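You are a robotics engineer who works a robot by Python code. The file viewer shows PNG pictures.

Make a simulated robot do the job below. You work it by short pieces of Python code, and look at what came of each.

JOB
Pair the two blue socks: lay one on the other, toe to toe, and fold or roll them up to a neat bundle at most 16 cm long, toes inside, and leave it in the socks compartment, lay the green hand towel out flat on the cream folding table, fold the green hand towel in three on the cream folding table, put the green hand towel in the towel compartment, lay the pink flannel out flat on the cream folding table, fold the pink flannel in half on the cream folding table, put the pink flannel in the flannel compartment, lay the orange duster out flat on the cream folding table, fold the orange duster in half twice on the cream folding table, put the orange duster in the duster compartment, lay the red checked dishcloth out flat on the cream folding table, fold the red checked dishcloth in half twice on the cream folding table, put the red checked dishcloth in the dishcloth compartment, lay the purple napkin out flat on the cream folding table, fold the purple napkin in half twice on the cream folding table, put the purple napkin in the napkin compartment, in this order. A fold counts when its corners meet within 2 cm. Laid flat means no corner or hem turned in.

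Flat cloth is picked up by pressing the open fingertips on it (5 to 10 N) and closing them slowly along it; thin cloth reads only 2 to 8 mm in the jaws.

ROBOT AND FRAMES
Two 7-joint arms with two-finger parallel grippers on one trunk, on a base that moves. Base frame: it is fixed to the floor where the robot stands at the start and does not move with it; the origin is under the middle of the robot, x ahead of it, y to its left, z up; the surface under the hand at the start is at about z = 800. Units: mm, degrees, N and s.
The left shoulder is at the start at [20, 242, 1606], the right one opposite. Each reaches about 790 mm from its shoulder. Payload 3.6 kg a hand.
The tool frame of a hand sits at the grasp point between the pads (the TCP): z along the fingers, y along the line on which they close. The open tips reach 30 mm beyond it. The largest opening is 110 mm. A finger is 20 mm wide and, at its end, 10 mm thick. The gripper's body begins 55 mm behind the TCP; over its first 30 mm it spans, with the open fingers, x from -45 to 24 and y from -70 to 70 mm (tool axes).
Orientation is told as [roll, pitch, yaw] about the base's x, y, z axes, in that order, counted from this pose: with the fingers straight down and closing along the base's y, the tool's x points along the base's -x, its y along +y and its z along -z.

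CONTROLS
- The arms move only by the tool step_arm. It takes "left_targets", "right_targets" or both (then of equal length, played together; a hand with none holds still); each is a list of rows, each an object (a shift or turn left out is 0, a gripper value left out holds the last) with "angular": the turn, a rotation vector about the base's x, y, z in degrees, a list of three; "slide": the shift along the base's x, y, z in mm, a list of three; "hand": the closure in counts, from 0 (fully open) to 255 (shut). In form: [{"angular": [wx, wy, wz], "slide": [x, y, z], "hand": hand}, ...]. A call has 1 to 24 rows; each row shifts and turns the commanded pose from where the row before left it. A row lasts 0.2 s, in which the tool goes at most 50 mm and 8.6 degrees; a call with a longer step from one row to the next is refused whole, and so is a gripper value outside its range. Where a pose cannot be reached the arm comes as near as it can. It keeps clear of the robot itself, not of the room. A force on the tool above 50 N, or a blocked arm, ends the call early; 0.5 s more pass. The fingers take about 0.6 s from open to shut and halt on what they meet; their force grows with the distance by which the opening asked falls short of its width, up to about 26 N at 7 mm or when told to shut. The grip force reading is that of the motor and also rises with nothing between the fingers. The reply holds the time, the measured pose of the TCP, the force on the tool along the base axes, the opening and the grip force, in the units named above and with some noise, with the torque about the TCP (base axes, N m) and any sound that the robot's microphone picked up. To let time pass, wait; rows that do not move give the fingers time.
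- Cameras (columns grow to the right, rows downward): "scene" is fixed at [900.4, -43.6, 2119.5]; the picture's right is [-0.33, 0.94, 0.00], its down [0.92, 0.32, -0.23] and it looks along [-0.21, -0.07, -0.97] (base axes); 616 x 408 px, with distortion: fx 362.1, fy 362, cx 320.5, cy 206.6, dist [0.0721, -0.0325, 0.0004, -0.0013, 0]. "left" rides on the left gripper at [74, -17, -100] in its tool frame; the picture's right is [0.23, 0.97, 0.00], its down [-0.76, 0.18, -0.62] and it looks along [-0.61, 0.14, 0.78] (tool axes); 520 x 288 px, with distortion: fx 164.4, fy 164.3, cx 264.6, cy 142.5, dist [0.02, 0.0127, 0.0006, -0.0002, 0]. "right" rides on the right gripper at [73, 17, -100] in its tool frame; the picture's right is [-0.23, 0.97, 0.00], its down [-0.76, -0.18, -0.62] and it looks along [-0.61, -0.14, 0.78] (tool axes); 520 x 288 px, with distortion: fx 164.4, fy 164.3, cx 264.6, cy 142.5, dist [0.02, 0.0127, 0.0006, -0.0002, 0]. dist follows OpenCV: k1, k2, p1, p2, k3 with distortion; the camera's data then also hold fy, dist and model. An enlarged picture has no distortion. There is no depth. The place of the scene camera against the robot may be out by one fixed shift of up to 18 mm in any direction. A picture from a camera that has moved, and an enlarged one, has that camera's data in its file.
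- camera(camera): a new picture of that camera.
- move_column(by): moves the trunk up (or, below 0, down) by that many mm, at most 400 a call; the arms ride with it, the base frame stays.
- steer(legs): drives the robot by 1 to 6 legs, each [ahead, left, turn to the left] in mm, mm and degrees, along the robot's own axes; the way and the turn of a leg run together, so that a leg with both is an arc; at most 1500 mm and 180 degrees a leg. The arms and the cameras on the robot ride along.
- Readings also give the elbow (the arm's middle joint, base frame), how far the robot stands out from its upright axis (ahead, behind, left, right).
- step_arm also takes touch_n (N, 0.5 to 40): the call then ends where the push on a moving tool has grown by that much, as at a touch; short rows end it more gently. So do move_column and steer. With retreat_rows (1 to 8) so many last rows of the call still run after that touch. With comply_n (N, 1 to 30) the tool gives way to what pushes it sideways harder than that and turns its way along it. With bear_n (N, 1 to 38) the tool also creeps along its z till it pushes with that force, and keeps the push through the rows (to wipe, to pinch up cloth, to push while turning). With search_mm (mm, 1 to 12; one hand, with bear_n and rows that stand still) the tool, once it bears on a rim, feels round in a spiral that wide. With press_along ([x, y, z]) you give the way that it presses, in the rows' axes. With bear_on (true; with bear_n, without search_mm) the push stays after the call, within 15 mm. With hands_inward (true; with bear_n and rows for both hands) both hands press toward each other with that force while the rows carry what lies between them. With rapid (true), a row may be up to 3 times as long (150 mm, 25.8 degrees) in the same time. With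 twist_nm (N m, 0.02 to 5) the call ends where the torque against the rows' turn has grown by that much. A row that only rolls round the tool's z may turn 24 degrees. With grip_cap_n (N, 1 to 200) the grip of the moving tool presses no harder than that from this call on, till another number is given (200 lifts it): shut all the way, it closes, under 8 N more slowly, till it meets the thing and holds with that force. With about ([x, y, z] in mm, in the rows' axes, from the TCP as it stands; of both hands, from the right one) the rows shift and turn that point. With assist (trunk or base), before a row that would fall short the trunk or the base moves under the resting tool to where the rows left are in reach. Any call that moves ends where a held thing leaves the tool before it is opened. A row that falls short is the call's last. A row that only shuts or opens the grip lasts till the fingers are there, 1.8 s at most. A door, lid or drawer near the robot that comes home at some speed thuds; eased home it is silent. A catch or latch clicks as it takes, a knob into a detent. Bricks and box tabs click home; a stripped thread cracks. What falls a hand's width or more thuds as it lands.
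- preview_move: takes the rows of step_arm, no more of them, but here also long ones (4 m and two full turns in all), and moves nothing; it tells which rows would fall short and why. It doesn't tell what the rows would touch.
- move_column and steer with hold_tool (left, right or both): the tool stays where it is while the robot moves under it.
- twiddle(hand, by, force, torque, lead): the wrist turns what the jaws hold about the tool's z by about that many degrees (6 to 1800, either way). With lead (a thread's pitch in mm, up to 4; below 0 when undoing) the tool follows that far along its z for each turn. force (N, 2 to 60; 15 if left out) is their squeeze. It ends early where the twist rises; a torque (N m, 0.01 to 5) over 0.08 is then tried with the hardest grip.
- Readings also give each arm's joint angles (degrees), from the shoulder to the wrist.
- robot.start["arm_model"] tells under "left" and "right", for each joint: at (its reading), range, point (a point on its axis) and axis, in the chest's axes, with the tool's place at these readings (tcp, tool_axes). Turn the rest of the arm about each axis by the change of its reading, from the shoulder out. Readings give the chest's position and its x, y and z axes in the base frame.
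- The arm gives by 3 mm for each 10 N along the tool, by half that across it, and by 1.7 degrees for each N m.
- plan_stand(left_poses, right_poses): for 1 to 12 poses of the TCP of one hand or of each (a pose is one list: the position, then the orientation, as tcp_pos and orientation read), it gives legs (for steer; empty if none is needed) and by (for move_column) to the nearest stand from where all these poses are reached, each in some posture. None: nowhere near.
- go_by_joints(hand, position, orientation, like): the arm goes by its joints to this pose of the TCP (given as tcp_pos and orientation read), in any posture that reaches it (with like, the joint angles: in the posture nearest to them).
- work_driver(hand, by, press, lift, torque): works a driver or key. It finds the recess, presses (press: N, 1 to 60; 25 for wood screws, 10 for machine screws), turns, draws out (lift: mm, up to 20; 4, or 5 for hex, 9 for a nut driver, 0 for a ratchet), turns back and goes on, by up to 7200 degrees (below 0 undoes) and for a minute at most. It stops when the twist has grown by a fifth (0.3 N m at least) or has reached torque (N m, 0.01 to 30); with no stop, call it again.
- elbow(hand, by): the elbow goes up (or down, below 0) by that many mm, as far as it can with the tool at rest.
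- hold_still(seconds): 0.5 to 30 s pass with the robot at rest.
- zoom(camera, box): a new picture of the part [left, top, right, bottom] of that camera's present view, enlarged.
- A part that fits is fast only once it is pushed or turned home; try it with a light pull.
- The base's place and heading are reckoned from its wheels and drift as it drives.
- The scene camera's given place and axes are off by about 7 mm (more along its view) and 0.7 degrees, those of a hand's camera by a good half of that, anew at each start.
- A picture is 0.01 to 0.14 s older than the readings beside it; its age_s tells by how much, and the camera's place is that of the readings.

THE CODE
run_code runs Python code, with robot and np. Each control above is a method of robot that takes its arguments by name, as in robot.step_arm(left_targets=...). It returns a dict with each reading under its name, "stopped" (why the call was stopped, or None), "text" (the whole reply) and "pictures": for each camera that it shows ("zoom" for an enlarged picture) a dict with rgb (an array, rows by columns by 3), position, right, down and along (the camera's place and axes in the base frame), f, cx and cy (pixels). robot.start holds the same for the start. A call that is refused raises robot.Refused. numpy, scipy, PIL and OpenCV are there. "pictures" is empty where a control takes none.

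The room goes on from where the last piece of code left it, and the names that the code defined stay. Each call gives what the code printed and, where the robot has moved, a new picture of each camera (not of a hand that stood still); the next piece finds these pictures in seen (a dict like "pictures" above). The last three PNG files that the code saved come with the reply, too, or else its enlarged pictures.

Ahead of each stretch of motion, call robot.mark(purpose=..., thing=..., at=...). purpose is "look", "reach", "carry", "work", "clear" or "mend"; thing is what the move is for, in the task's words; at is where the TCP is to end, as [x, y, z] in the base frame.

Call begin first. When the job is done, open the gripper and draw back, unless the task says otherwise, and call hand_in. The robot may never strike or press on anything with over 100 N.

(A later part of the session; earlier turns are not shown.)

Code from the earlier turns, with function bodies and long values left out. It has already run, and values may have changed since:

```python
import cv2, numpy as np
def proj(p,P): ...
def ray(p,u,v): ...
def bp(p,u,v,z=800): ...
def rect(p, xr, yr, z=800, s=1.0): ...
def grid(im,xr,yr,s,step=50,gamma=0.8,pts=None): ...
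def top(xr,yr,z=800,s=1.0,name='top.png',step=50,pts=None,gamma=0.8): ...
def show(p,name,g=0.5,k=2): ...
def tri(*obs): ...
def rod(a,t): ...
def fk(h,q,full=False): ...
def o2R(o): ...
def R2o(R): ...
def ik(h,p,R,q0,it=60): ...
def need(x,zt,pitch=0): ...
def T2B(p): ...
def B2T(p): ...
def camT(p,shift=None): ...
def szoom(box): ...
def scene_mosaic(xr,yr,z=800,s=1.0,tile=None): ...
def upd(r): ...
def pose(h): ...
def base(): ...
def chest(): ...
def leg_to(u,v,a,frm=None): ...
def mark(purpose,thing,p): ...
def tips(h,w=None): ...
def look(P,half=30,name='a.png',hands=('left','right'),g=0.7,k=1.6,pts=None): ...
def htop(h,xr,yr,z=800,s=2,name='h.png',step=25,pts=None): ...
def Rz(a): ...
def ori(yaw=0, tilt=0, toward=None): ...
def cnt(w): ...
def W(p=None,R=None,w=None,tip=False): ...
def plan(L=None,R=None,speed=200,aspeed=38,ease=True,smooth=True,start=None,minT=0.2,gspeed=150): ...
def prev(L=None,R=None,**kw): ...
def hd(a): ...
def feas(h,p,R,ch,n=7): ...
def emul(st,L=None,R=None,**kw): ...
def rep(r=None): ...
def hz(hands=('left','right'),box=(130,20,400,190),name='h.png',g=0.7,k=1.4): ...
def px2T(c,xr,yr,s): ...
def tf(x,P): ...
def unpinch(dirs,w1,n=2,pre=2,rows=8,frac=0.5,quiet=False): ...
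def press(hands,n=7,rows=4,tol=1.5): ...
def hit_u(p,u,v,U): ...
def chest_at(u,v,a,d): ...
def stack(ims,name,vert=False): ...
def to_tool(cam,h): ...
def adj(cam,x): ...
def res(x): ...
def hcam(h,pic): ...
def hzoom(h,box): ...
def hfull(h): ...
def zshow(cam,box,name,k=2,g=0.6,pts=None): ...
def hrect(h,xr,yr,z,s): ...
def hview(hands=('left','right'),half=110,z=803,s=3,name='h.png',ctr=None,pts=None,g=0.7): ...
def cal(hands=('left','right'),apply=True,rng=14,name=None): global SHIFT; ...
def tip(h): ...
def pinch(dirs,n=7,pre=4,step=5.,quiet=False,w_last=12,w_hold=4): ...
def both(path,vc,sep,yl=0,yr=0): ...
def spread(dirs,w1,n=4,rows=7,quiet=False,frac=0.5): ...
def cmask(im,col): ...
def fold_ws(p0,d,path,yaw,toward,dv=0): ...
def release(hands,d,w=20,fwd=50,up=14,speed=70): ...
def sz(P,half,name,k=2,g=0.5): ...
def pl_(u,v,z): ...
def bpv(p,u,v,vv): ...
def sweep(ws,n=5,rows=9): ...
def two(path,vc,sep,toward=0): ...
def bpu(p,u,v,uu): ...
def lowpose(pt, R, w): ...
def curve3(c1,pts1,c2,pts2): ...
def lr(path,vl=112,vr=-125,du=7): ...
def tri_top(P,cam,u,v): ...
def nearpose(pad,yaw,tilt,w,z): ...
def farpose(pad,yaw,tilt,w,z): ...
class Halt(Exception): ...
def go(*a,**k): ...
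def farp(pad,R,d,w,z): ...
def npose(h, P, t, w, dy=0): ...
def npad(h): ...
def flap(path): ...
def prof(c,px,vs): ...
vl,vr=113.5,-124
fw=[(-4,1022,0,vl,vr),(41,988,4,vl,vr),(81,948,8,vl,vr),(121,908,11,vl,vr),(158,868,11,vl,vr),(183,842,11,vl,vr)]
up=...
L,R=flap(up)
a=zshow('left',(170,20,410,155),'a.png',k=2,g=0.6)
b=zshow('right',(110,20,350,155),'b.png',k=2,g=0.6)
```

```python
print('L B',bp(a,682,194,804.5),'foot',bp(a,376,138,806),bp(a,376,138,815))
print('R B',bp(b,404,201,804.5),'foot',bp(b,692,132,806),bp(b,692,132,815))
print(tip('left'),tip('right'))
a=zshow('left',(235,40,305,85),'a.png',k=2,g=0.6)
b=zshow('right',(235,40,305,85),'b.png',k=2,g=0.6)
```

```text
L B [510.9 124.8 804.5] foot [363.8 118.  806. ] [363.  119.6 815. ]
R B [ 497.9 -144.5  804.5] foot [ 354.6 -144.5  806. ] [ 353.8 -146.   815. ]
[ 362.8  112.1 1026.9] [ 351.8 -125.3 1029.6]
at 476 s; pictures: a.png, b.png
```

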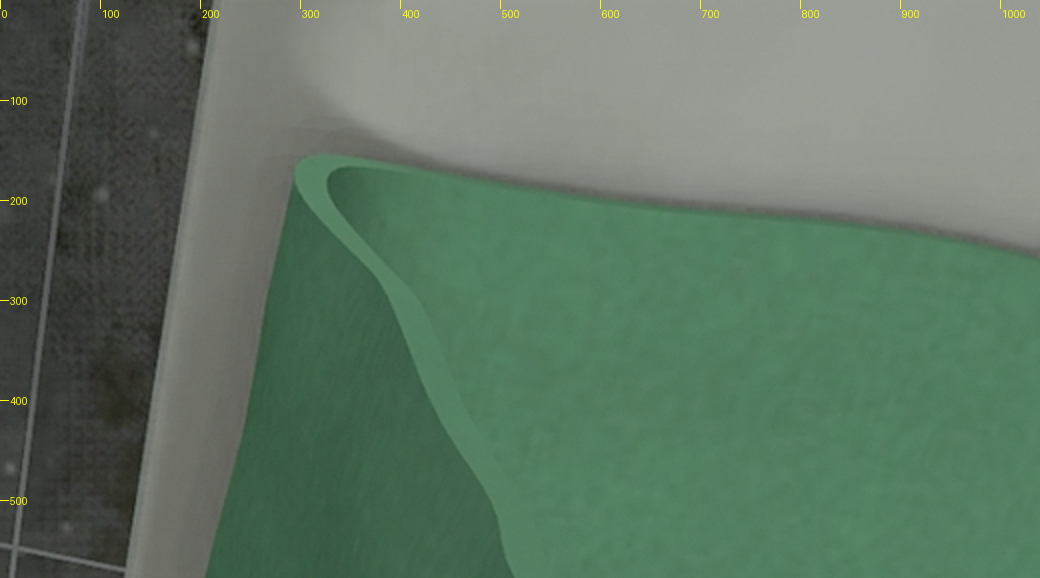

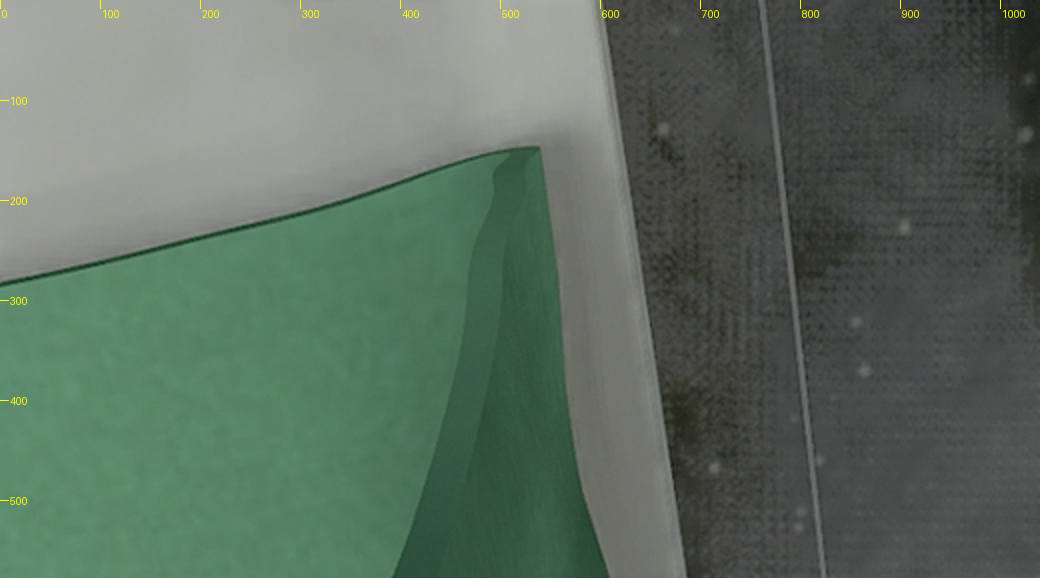

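```python
UN={'left':396.5,'right':385}
fw=[(-10,1043,5,vl,vr),(30,1013,6,vl,vr),(70,971,8,vl,vr),(110,928,10,vl,vr),(148,887,11,vl,vr),(184,848,11,vl,vr)]
L,R=flap(fw)
mark('work','green hand towel',L[-1][0])
r=go(L,R,speed=110)
a=zshow('left',(10,10,290,150),'a.png',k=2,g=0.6)
b=zshow('right',(240,10,520,150),'b.png',k=2,g=0.6)
im=top((330,620),(-180,180),z=808,s=2.8,name='top.png',step=20)
```

```text
L [574.7 113.8 878.2] [ 10.5  -0.1 -90. ] w 2.9 gf 25.8 F [ 0.3 -2.3  0. ] elb [ 360.  309. 1186.] q [  90   20 -111   73  100  -70  -13]
R [ 564.1 -122.7  874.3] [-10.9  -0.2  89.8] w 3.2 gf 25.8 F [0.6 0.7 0.6] elb [ 357. -339. 1162.] q [  85   20 -104   75   95  -77   -7]
t 479.1 base [ -0.1 -15.5   0.2] chest [  42.4  -18.6 1229.8] bow 6.5 [-343.0, 420.0]
at 479 s; pictures: scene, right, left, a.png, b.png, top.png
```

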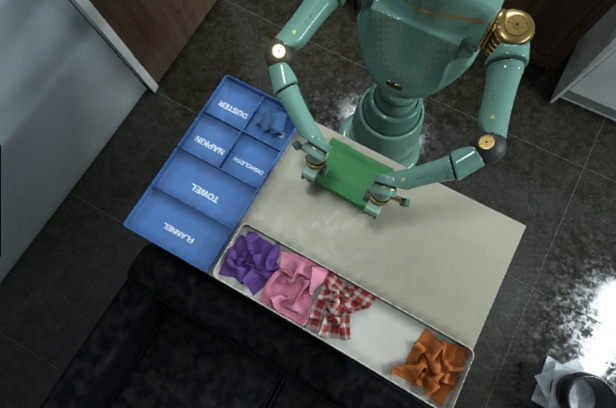

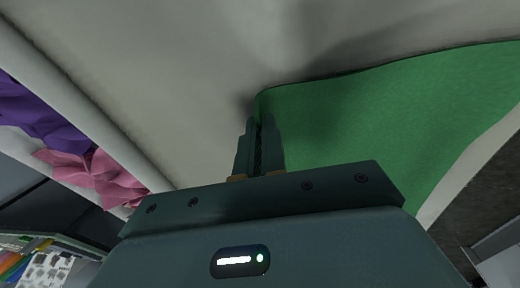

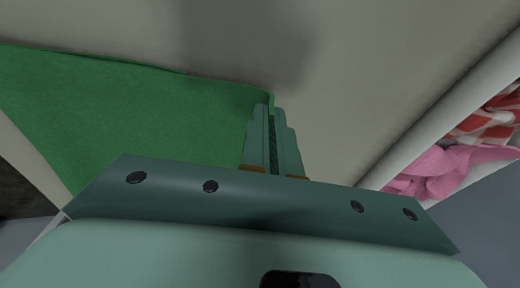

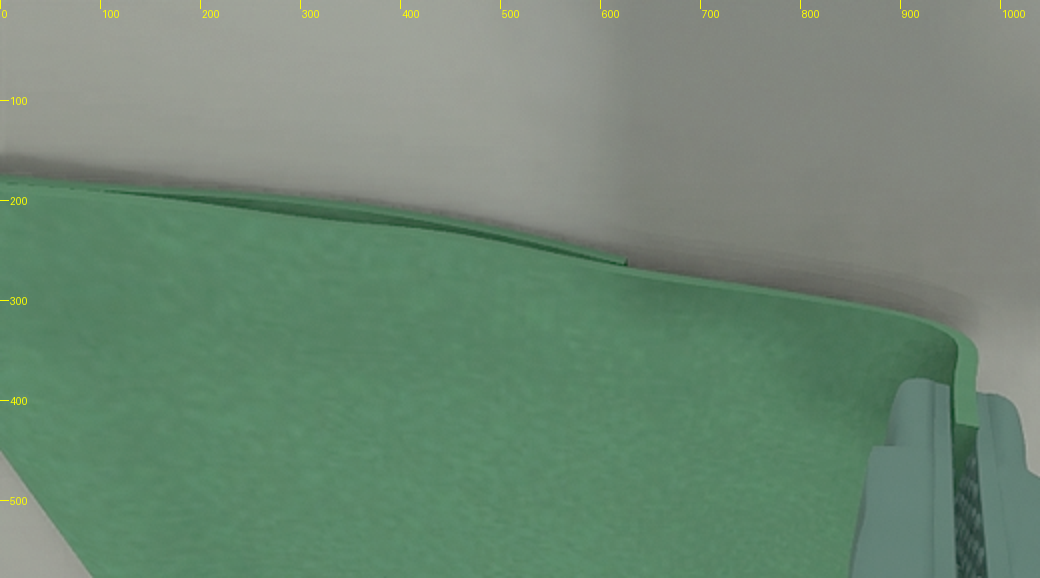

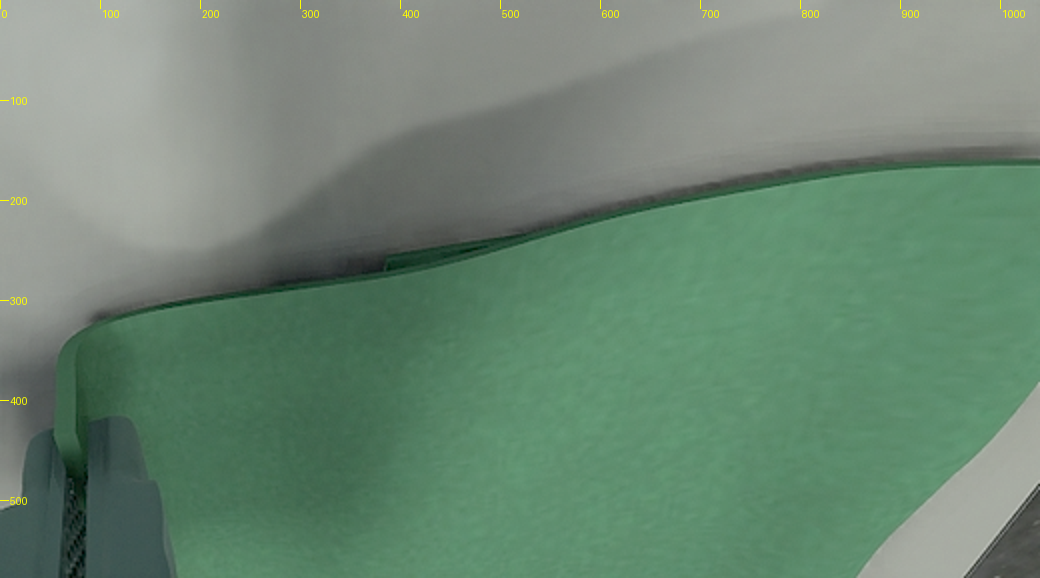

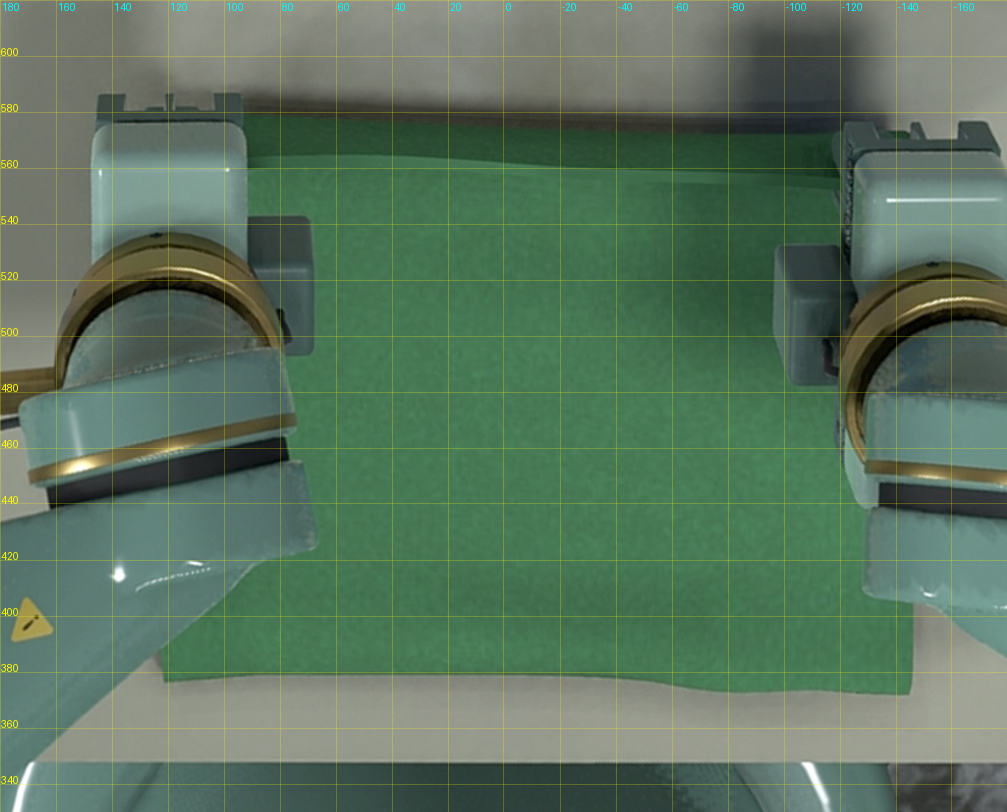

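```python
print('B L',bp(a,627,260,804.5),'B R',bp(b,388,256,804.5))
def tex(ur,vr,z=810,s=3):
    g=np.log(scene_mosaic(ur,vr,z,s).astype('f4')[...,1]+2);return cv2.GaussianBlur(g,(0,0),1.5)-cv2.GaussianBlur(g,(0,0),10)
ref=tex((400,560),(-110,70))
def shift(ref,cur,s=3):
    out=[]
    for j in range(3):
        w=ref.shape[1]//3;T=ref[150:400,j*w+15:(j+1)*w-15];m=cv2.matchTemplate(cur[:,j*w:(j+1)*w],T,cv2.TM_CCOEFF_NORMED);_,sc,_,(x,y)=cv2.minMaxLoc(m)
        out.append((round((150-y)/s,1),round((15-x)/s,1),round(sc,2)))
    return out
L,R=flap([(205,833,11,vl,vr),(222,829,11,vl,vr),(230,829,11,vl,vr)])
mark('work','green hand towel',L[-1][0])
r=go(L,R,speed=[60,40,25])
print(shift(ref,tex((400,560),(-110,70))))
a=zshow('left',(10,10,290,150),'a.png',k=2,g=0.6)
b=zshow('right',(240,10,520,150),'b.png',k=2,g=0.6)
im=top((330,650),(-180,180),z=808,s=2.8,name='top.png',step=20)
```

```text
B L [510.3 124.9 804.5] B R [ 500.4 -145.1  804.5]
L [621.3 114.4 858. ] [ 10.9   0.2 -90. ] w 2.9 gf 25.6 F [-1.1 -2.   0.9] elb [ 363.  263. 1154.] q [  84   12 -107   51  104  -70  -27]
R [ 609.1 -126.1  859.6] [-11.1   0.1  89.9] w 3.2 gf 26.4 F [-0.   0.7 -0.2] elb [ 361. -295. 1142.] q [  82   12 -100   55   97  -75  -20]
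t 481.0 base [ -0.1 -15.5   0.2] chest [  42.2  -18.8 1229.8] bow 6.5 [-343.0, 420.0]
[(37.0, 2.7, 0.34), (33.7, 3.3, 0.58), (50.0, 1.3, 0.43)]
at 481 s; pictures: scene, right, left, a.png, b.png, top.png
```

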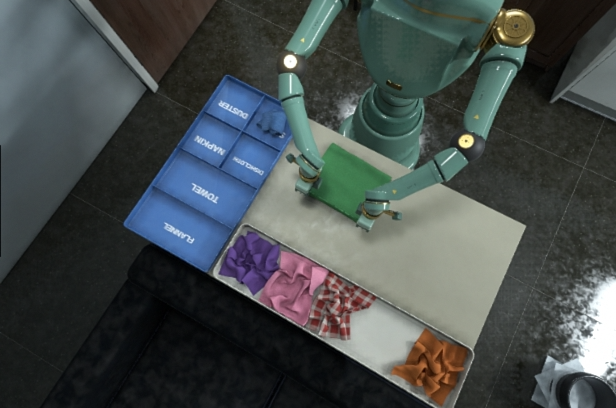

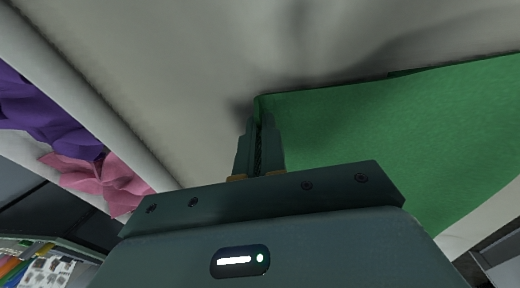

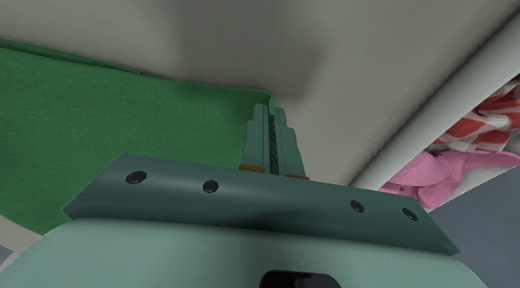

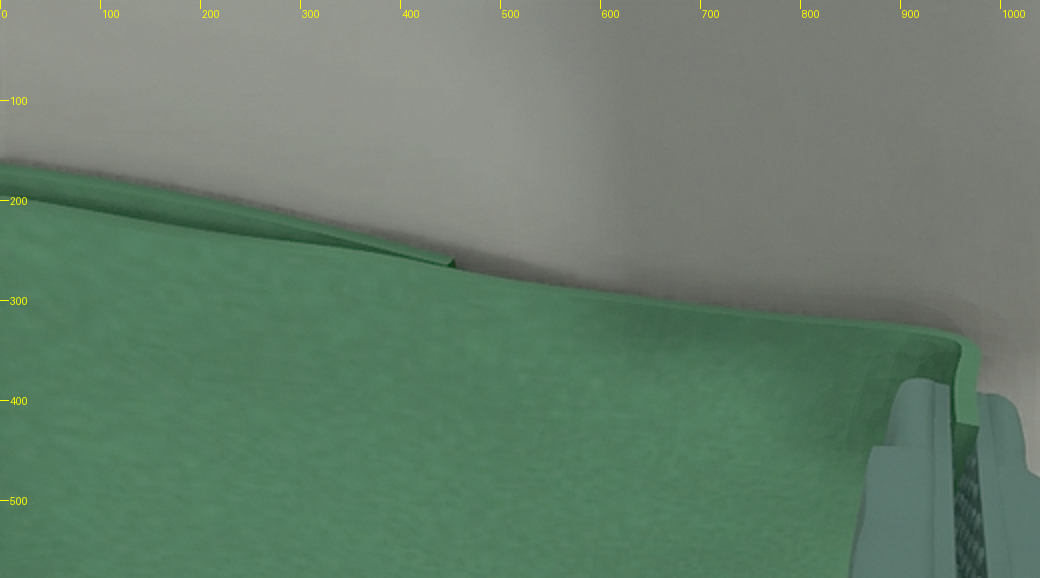

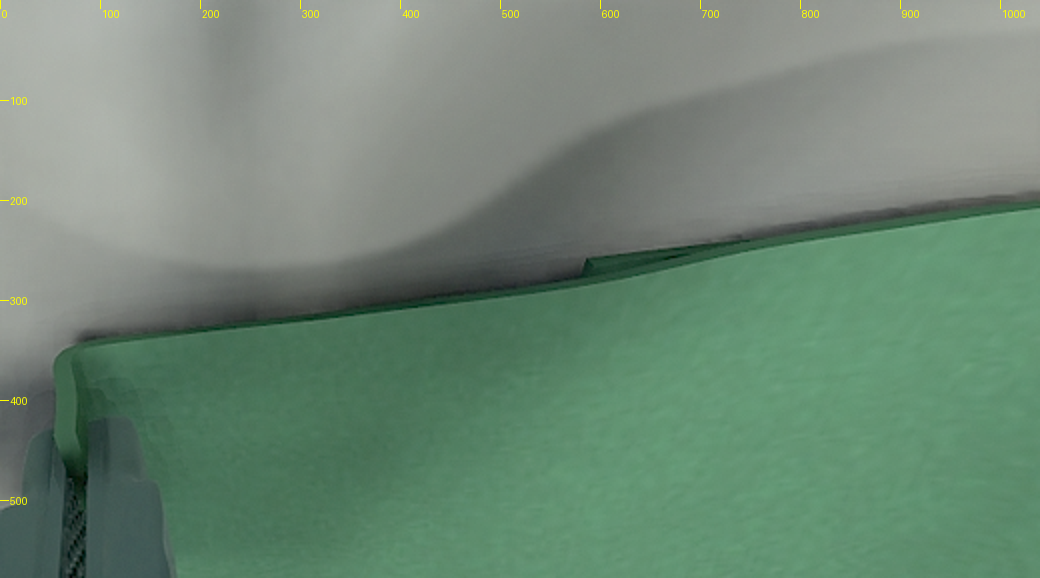

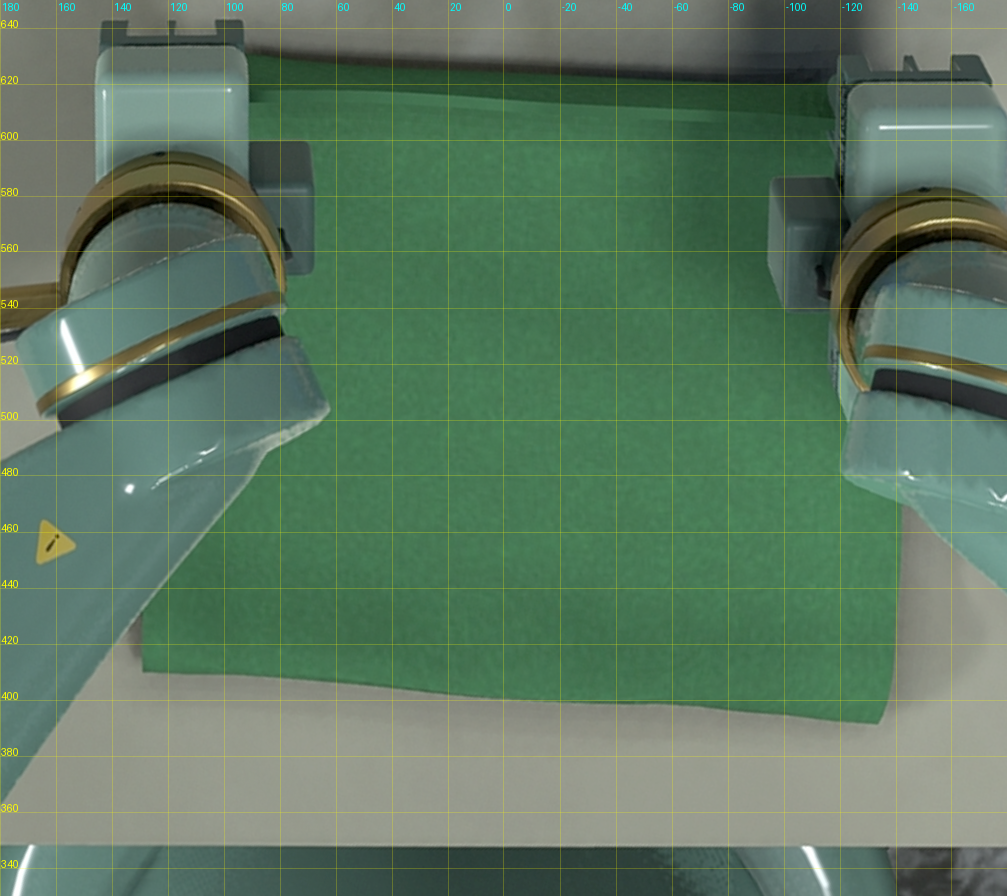

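```python
print('B L',bp(a,455,259,804.5),'B R',bp(b,588,259,804.5),tip('left'),tip('right'))
z=sz([415,128,808],9,'a.png',k=1.4,g=0.6)
z=sz([400,-135,808],9,'b.png',k=1.4,g=0.6)
```

```text
B L [532.6 127.4 804.5] B R [ 512.8 -145.4  804.5] [627.  114.5 828.5] [ 614.9 -126.1  830.2]
at 481 s; pictures: a.png, b.png
```

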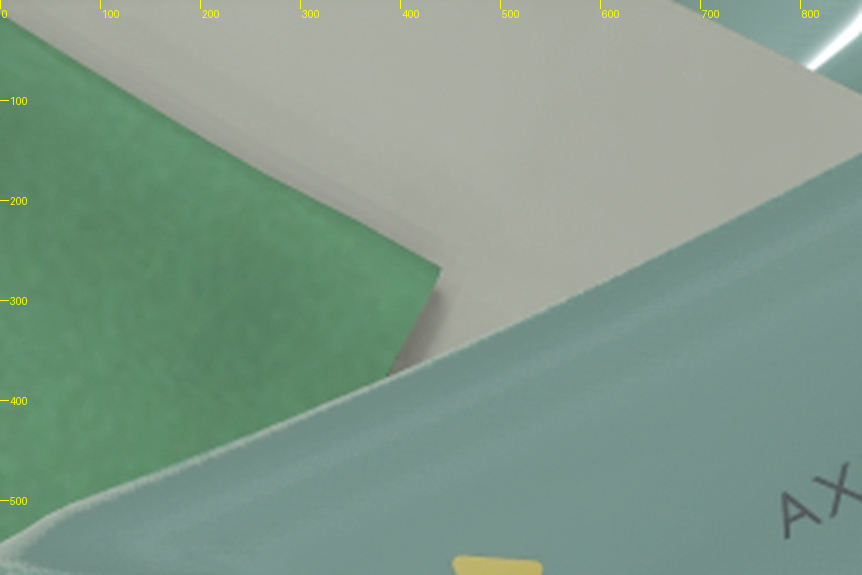

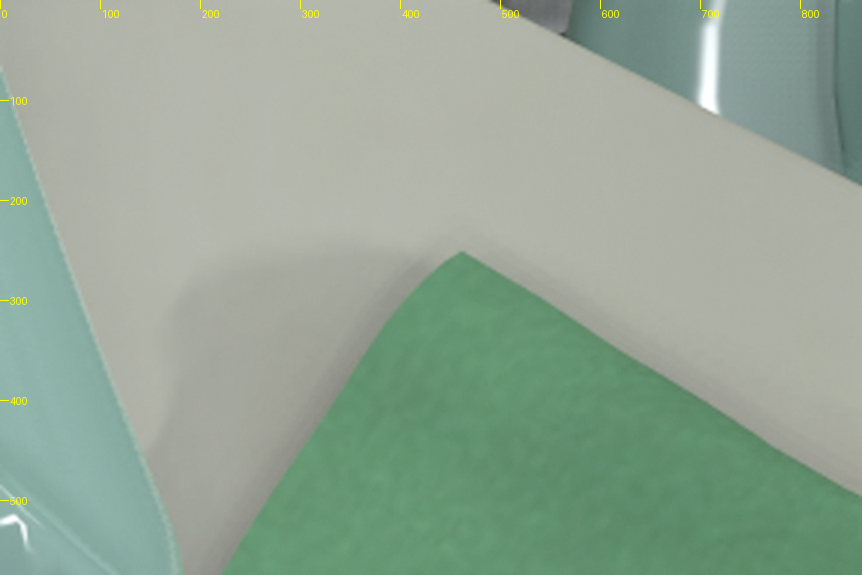

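```python
pl,Rl=pose('left');pr,Rr=pose('right')
UN={'left':533,'right':513}
vl,vr=116,-122
L,R=flap([(75,856,11,vl,vr),(45,886,11,vl,vr),(20,903,12,vl,vr),(-8,891,16,vl,vr),(-35,864,22,vl,vr),(-56,842,27,vl,vr)])
L=[W(pl+[9,0,0],Rl)]+L;R=[W(pr+[2,0,0],Rr)]+R
mark('work','green hand towel',L[-1][0])
r=go(L,R,speed=[25,90,90,90,90,90,70])
a=zshow('left',(130,40,410,190),'a.png',k=2,g=0.6)
b=zshow('right',(110,40,390,190),'b.png',k=2,g=0.6)
im=top((360,590),(-180,180),z=808,s=3.2,name='top.png',step=20)
```

```text
L [464.7 115.8 869.5] [ 27.5  -0.2 -89.8] w 2.9 gf 26.0 F [-0.2 -0.4  0.8] elb [ 337.  362. 1186.] q [  91   31 -121  112   61  -75   34]
R [ 441.8 -119.7  869.9] [-27.   -0.2  90.3] w 3.2 gf 25.8 F [ 0.9 -0.3  0.8] elb [ 340. -384. 1158.] q [  85   28 -114  114   63  -84   37]
t 484.8 base [ -0.1 -15.5   0.2] chest [  42.3  -18.6 1229.5] bow 6.5 [-343.0, 420.0]
at 485 s; pictures: scene, right, left, a.png, b.png, top.png
```

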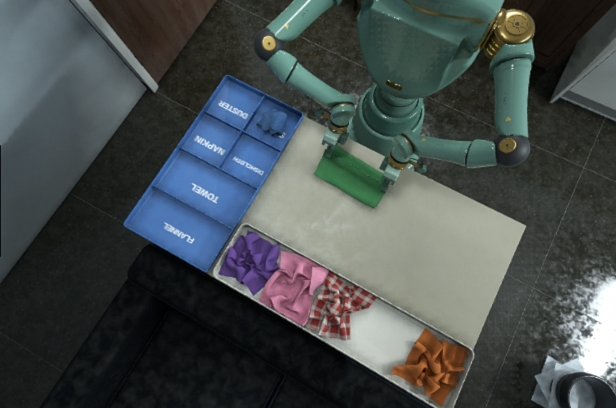

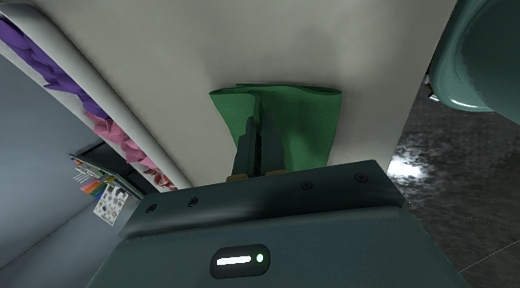

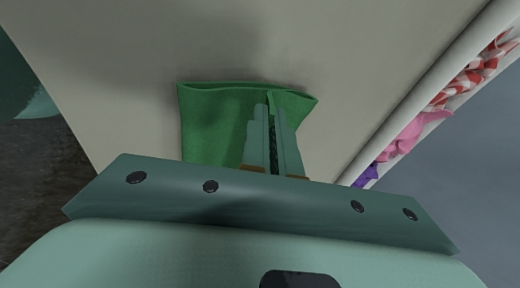

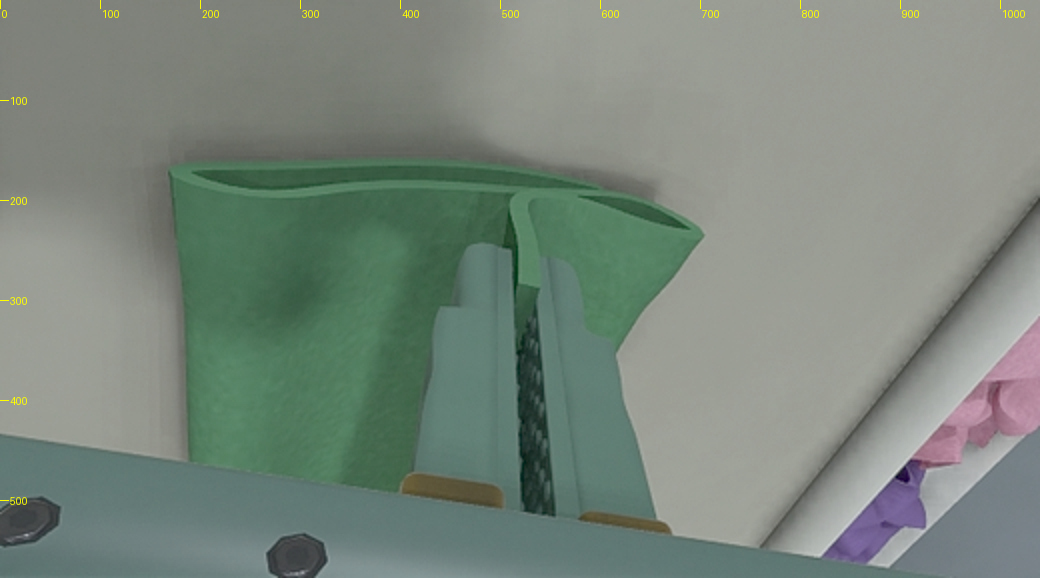

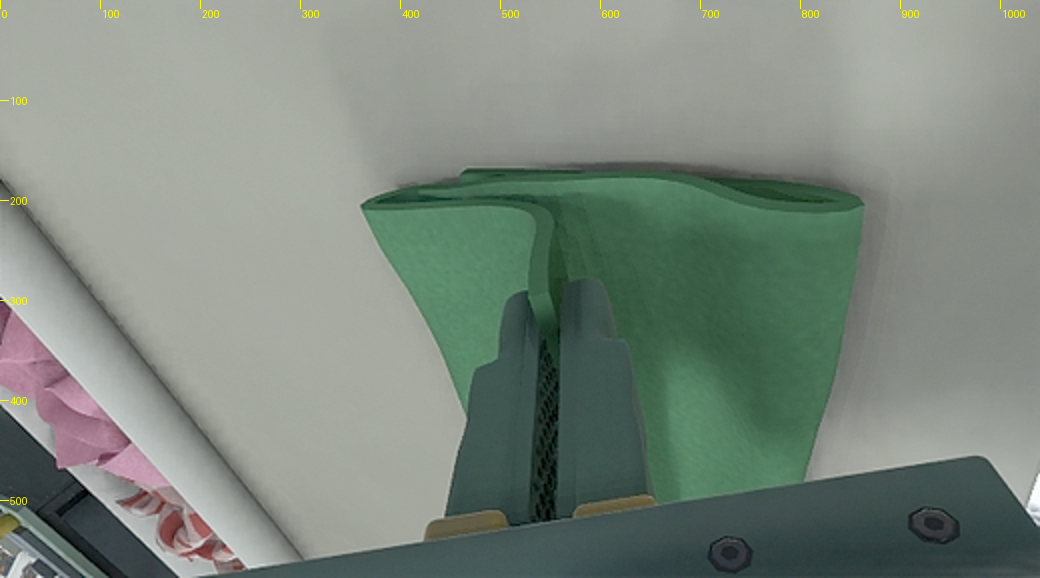

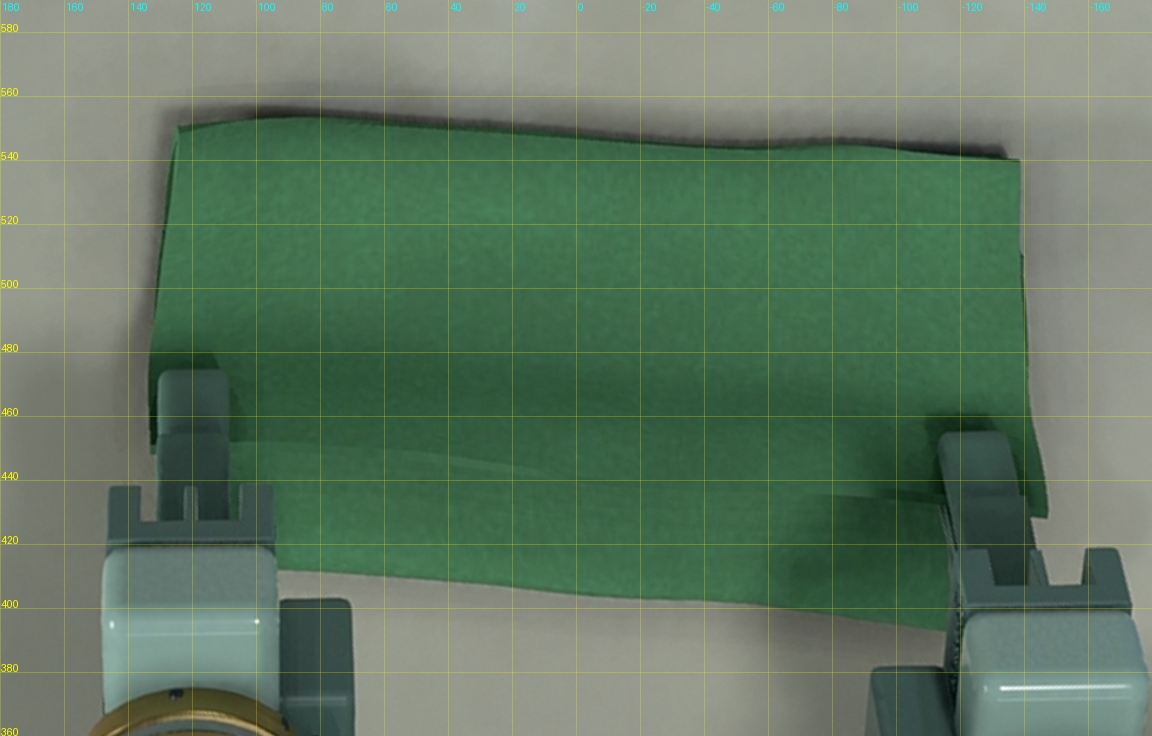

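```python
print('L nose',tri_top([550,124,808],a,704,235),'crease',bp(a,171,173,808),bp(a,171,173,816),'B?',bp(a,603,188,804.5))
print('R nose',tri_top([540,-138,808],b,361,205),'crease',bp(b,864,205,808),bp(b,864,205,816),'B',bp(b,463,172,804.5))
print(tip('left'),tip('right'))
a=zshow('left',(160,65,240,110),'a.png',k=2,g=0.6)
b=zshow('right',(280,70,360,115),'b.png',k=2,g=0.6)
```

```text
L nose (array([554.2, 123.3, 824.1]), 0.4) crease [413.5 129.3 808. ] [412.9 132.7 816. ] B? [527.  128.  804.5]
R nose (array([ 542.5, -138. ,  815.2]), 1.4) crease [ 394.9 -132.9  808. ] [ 394.1 -136.7  816. ] B [ 506.5 -144.   804.5]
[478.6 115.7 842.9] [ 455.4 -119.6  843.2]
at 485 s; pictures: a.png, b.png
```

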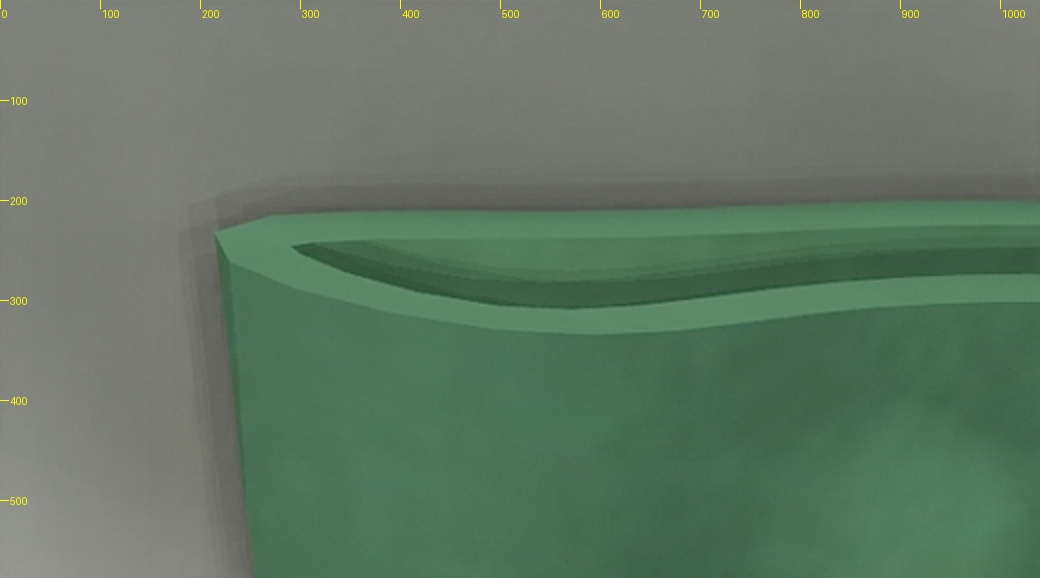

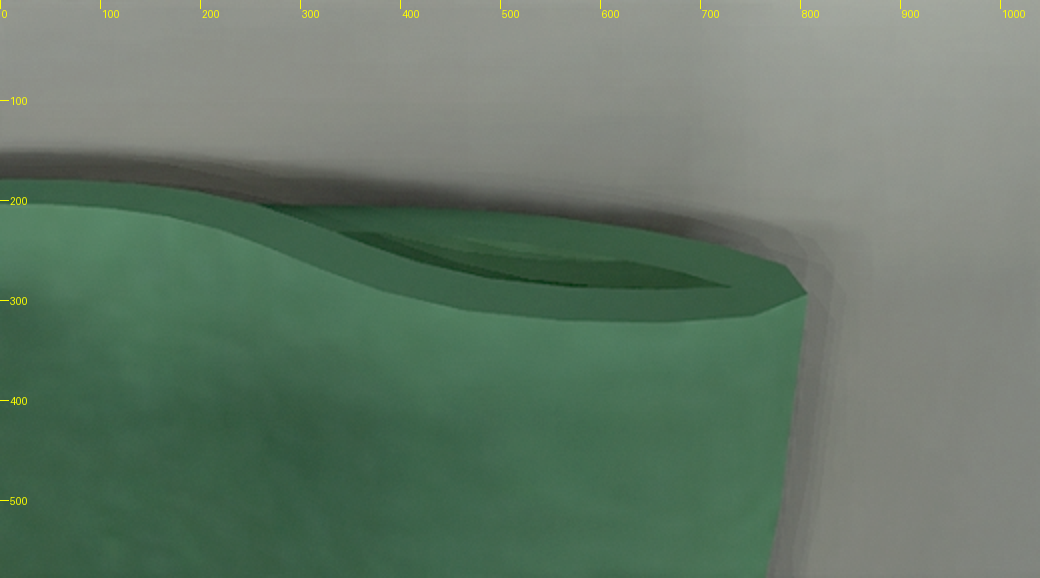

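```python
UN={'left':444,'right':427}
vl,vr=117,-119
L,R=flap([(16,838,31,vl,vr),(4,834,33,vl,vr),(0,830,33,vl,vr)])
mark('work','green hand towel',L[-1][0])
r=go(L,R,speed=[50,35,25])
a=zshow('left',(170,50,410,185),'a.png',k=2,g=0.6)
b=zshow('right',(110,50,350,185),'b.png',k=2,g=0.6)
im=top((360,590),(-180,180),z=808,s=3.2,name='top.png',step=20)
```

```text
L [426.5 115.3 854. ] [ 32.6   0.2 -90.3] w 2.9 gf 26.2 F [-0.1 -0.7 -0.4] elb [ 333.  367. 1162.] q [  86   32 -123  119   50  -84   46]
R [ 411.3 -119.8  856.2] [-32.8   0.   89.7] w 3.2 gf 25.9 F [ 1.  -0.3 -0.2] elb [ 332. -379. 1134.] q [  80   28 -117  119   54  -94   49]
t 486.7 base [ -0.1 -15.5   0.2] chest [  42.3  -18.5 1229.5] bow 6.5 [-343.0, 420.0]
at 487 s; pictures: scene, right, left, a.png, b.png, top.png
```

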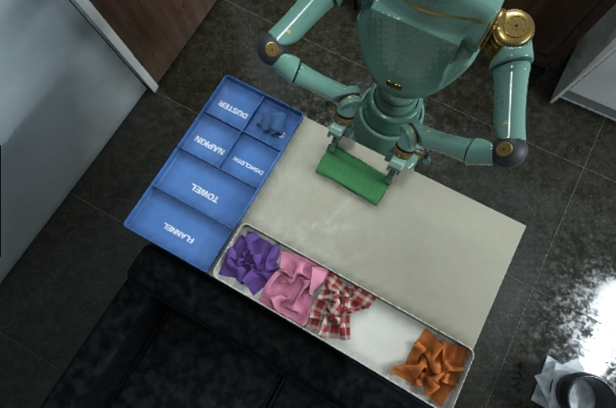

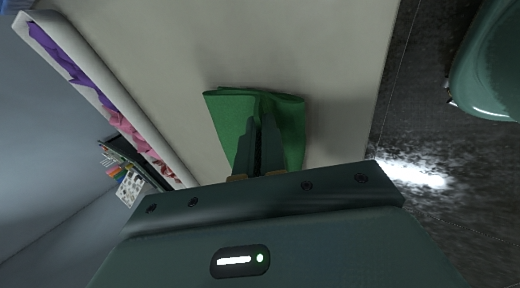

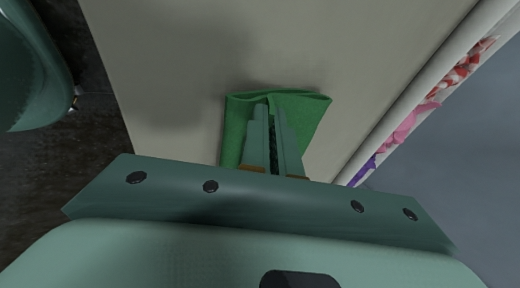

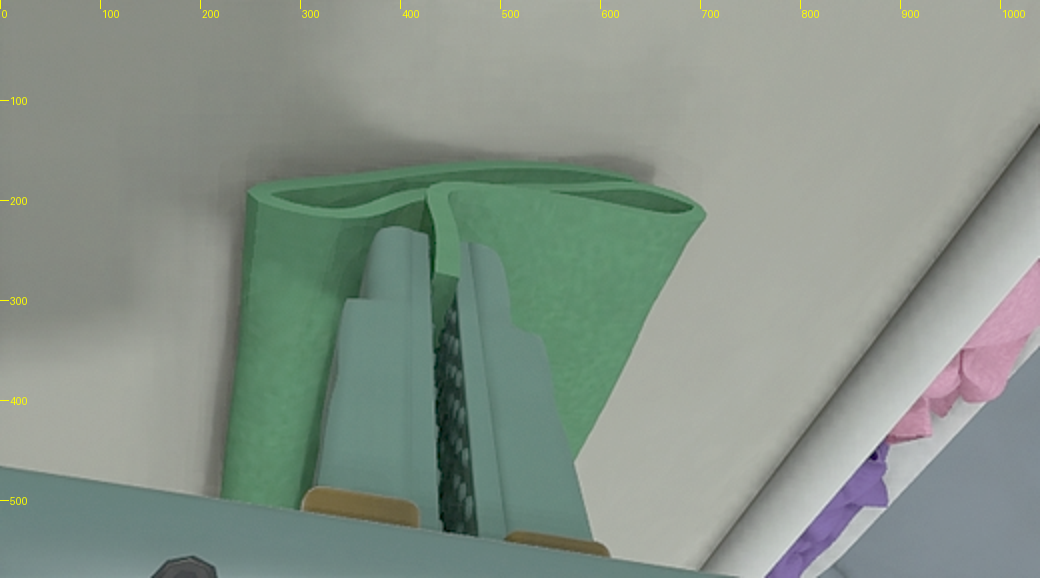

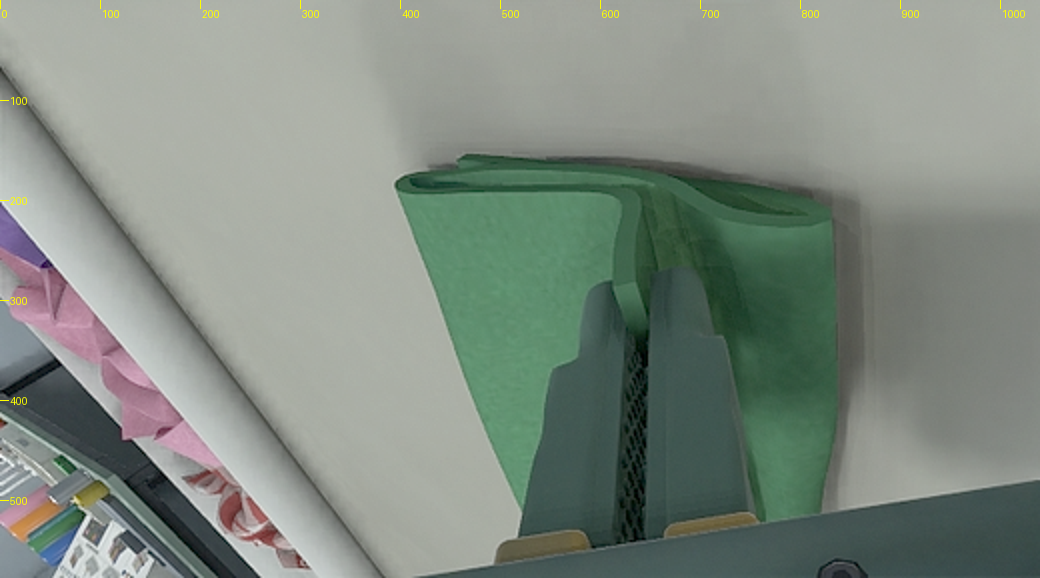

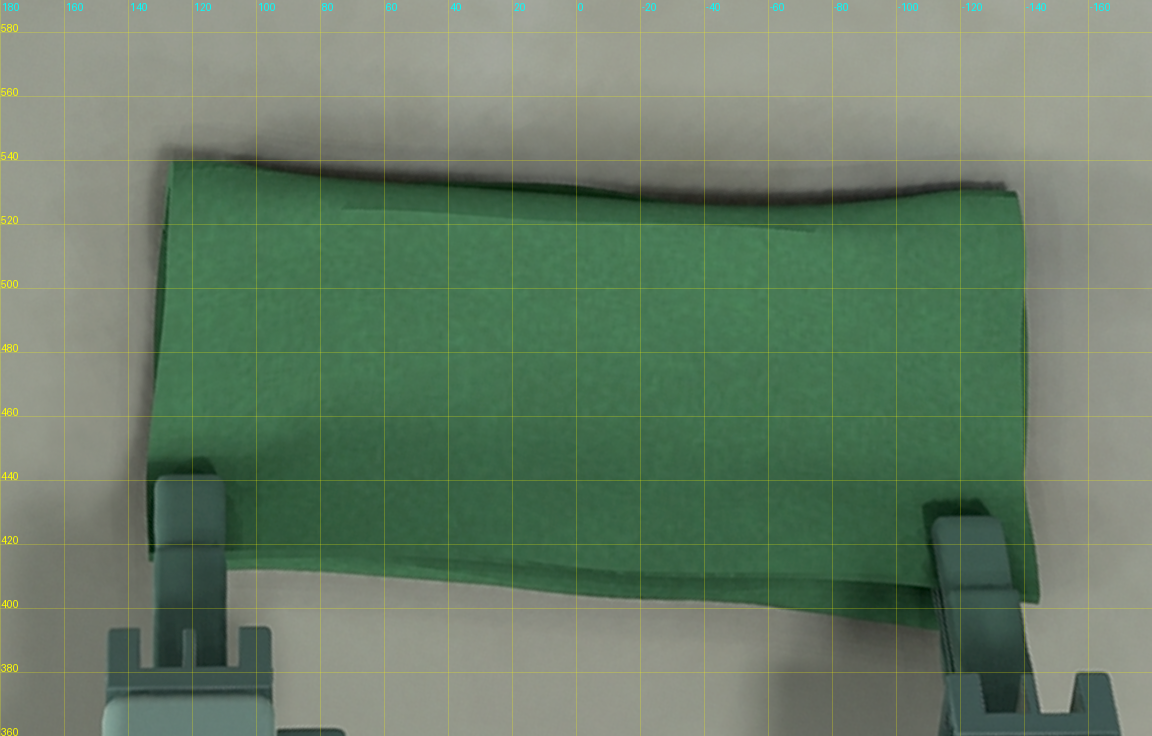

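```python
print('L nose',tri_top([539,126,808],a,706,214),'crease',bp(a,248,189,808),bp(a,248,189,814),'B?',bp(a,635,178,804.5))
print('R nose',tri_top([530,-137,808],b,395,185),'crease',bp(b,832,212,808),'B',bp(b,458,160,804.5))
print(tip('left'),tip('right'))
a=zshow('left',(285,75,345,109),'a.png',k=2,g=0.6)
b=zshow('right',(190,72,250,106),'b.png',k=2,g=0.6)
z=sz([525,-135,808],9,'c.png',k=1.4,g=0.5)
```

```text
L nose (array([542.6, 124.8, 821.8]), 0.9) crease [412.9 129.6 808. ] [410.2 132.6 814. ] B? [529.1 126.8 804.5]
R nose (array([ 530.7, -137.3,  809.7]), 0.6) crease [ 393.6 -134.4  808. ] B [ 504.3 -143.3  804.5]
[442.7 115.3 828.7] [ 427.6 -119.8  831. ]
at 487 s; pictures: a.png, b.png, c.png
```

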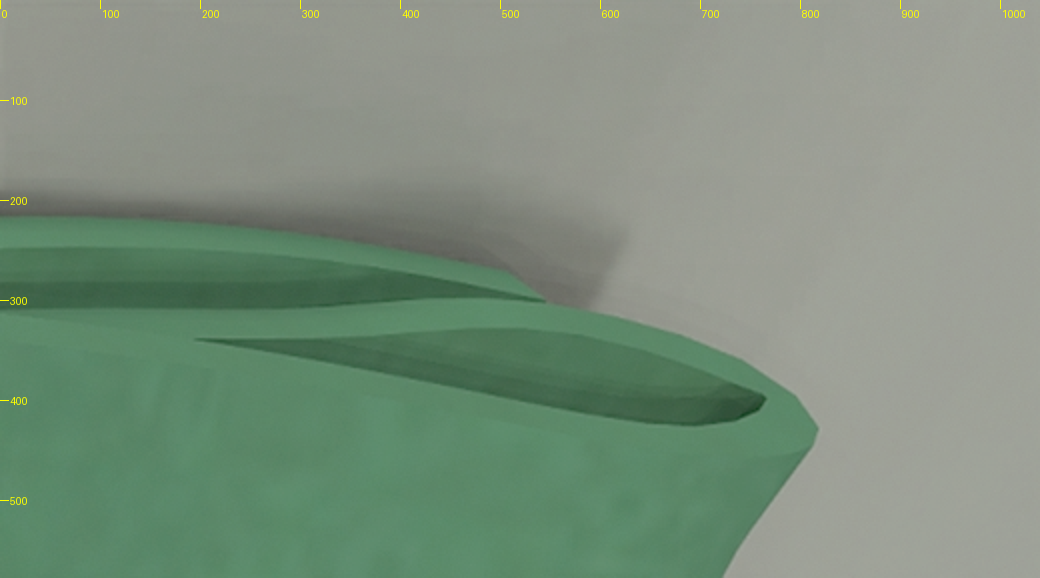

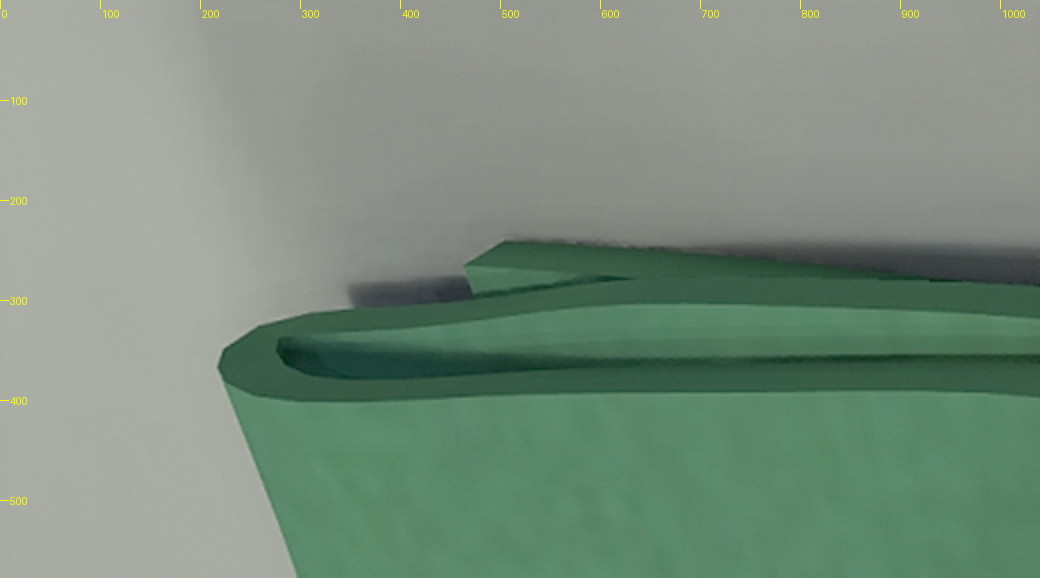

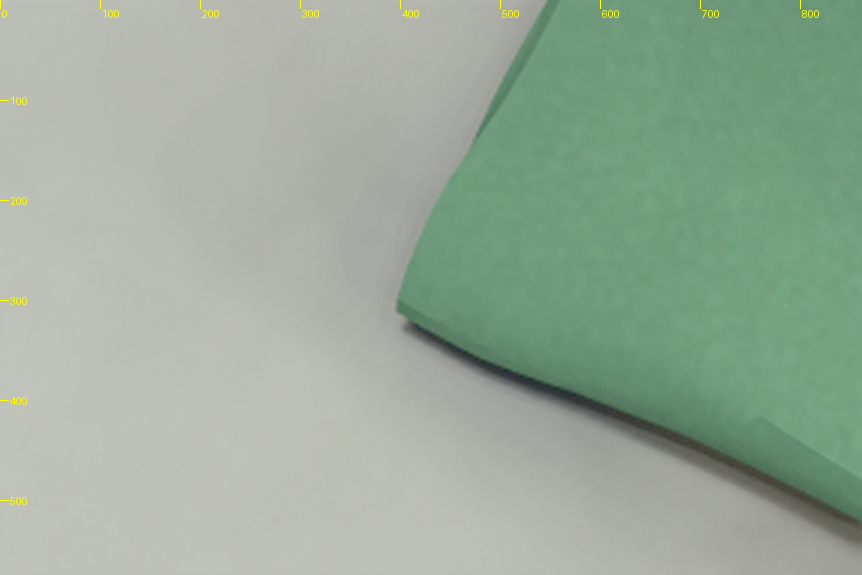

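```python
UN={'left':417,'right':394}
def fl(path): return flap([(u,z,t,1-0.045*u+118.5,1-0.045*u-118.5) for u,z,t in path])
L,R=fl([(48,872,25),(70,915,16),(62,955,10),(35,1000,8),(0,1040,6),(-34,1046,5),(-30,1036,5),(-8,1043,5),(30,1013,6),(70,971,8),(110,928,10),(148,887,11),(184,848,11),(203,833,11),(213,829,11)])
print(prev(L,R,speed=130))
mark('work','green hand towel',L[-1][0])
r=go(L,R,speed=[130]*5+[100,60,80]+[120]*5+[60,30])
a=zshow('left',(10,10,290,150),'a.png',k=2,g=0.6)
b=zshow('right',(240,10,520,150),'b.png',k=2,g=0.6)
im=top((340,660),(-180,180),z=808,s=2.8,name='top.png',step=20)
```

```text
(26, 'every row is in reach')
L [623.7 111.4 859. ] [ 11.   -0.2 -90. ] w 2.9 gf 26.0 F [ 0.2  0.3 -0.2] elb [ 365.  259. 1156.] q [  85   12 -108   50  105  -69  -28]
R [ 601.5 -126.2  857.1] [-10.9   0.1  90.2] w 3.2 gf 26.1 F [-0.7  1.2 -0.6] elb [ 357. -305. 1140.] q [  81   14 -100   58   96  -75  -19]
t 493.7 base [ -0.1 -15.5   0.2] chest [  40.7  -16.6 1229. ] bow 6.4 [-343.0, 420.0]
at 494 s; pictures: scene, right, left, a.png, b.png, top.png
```

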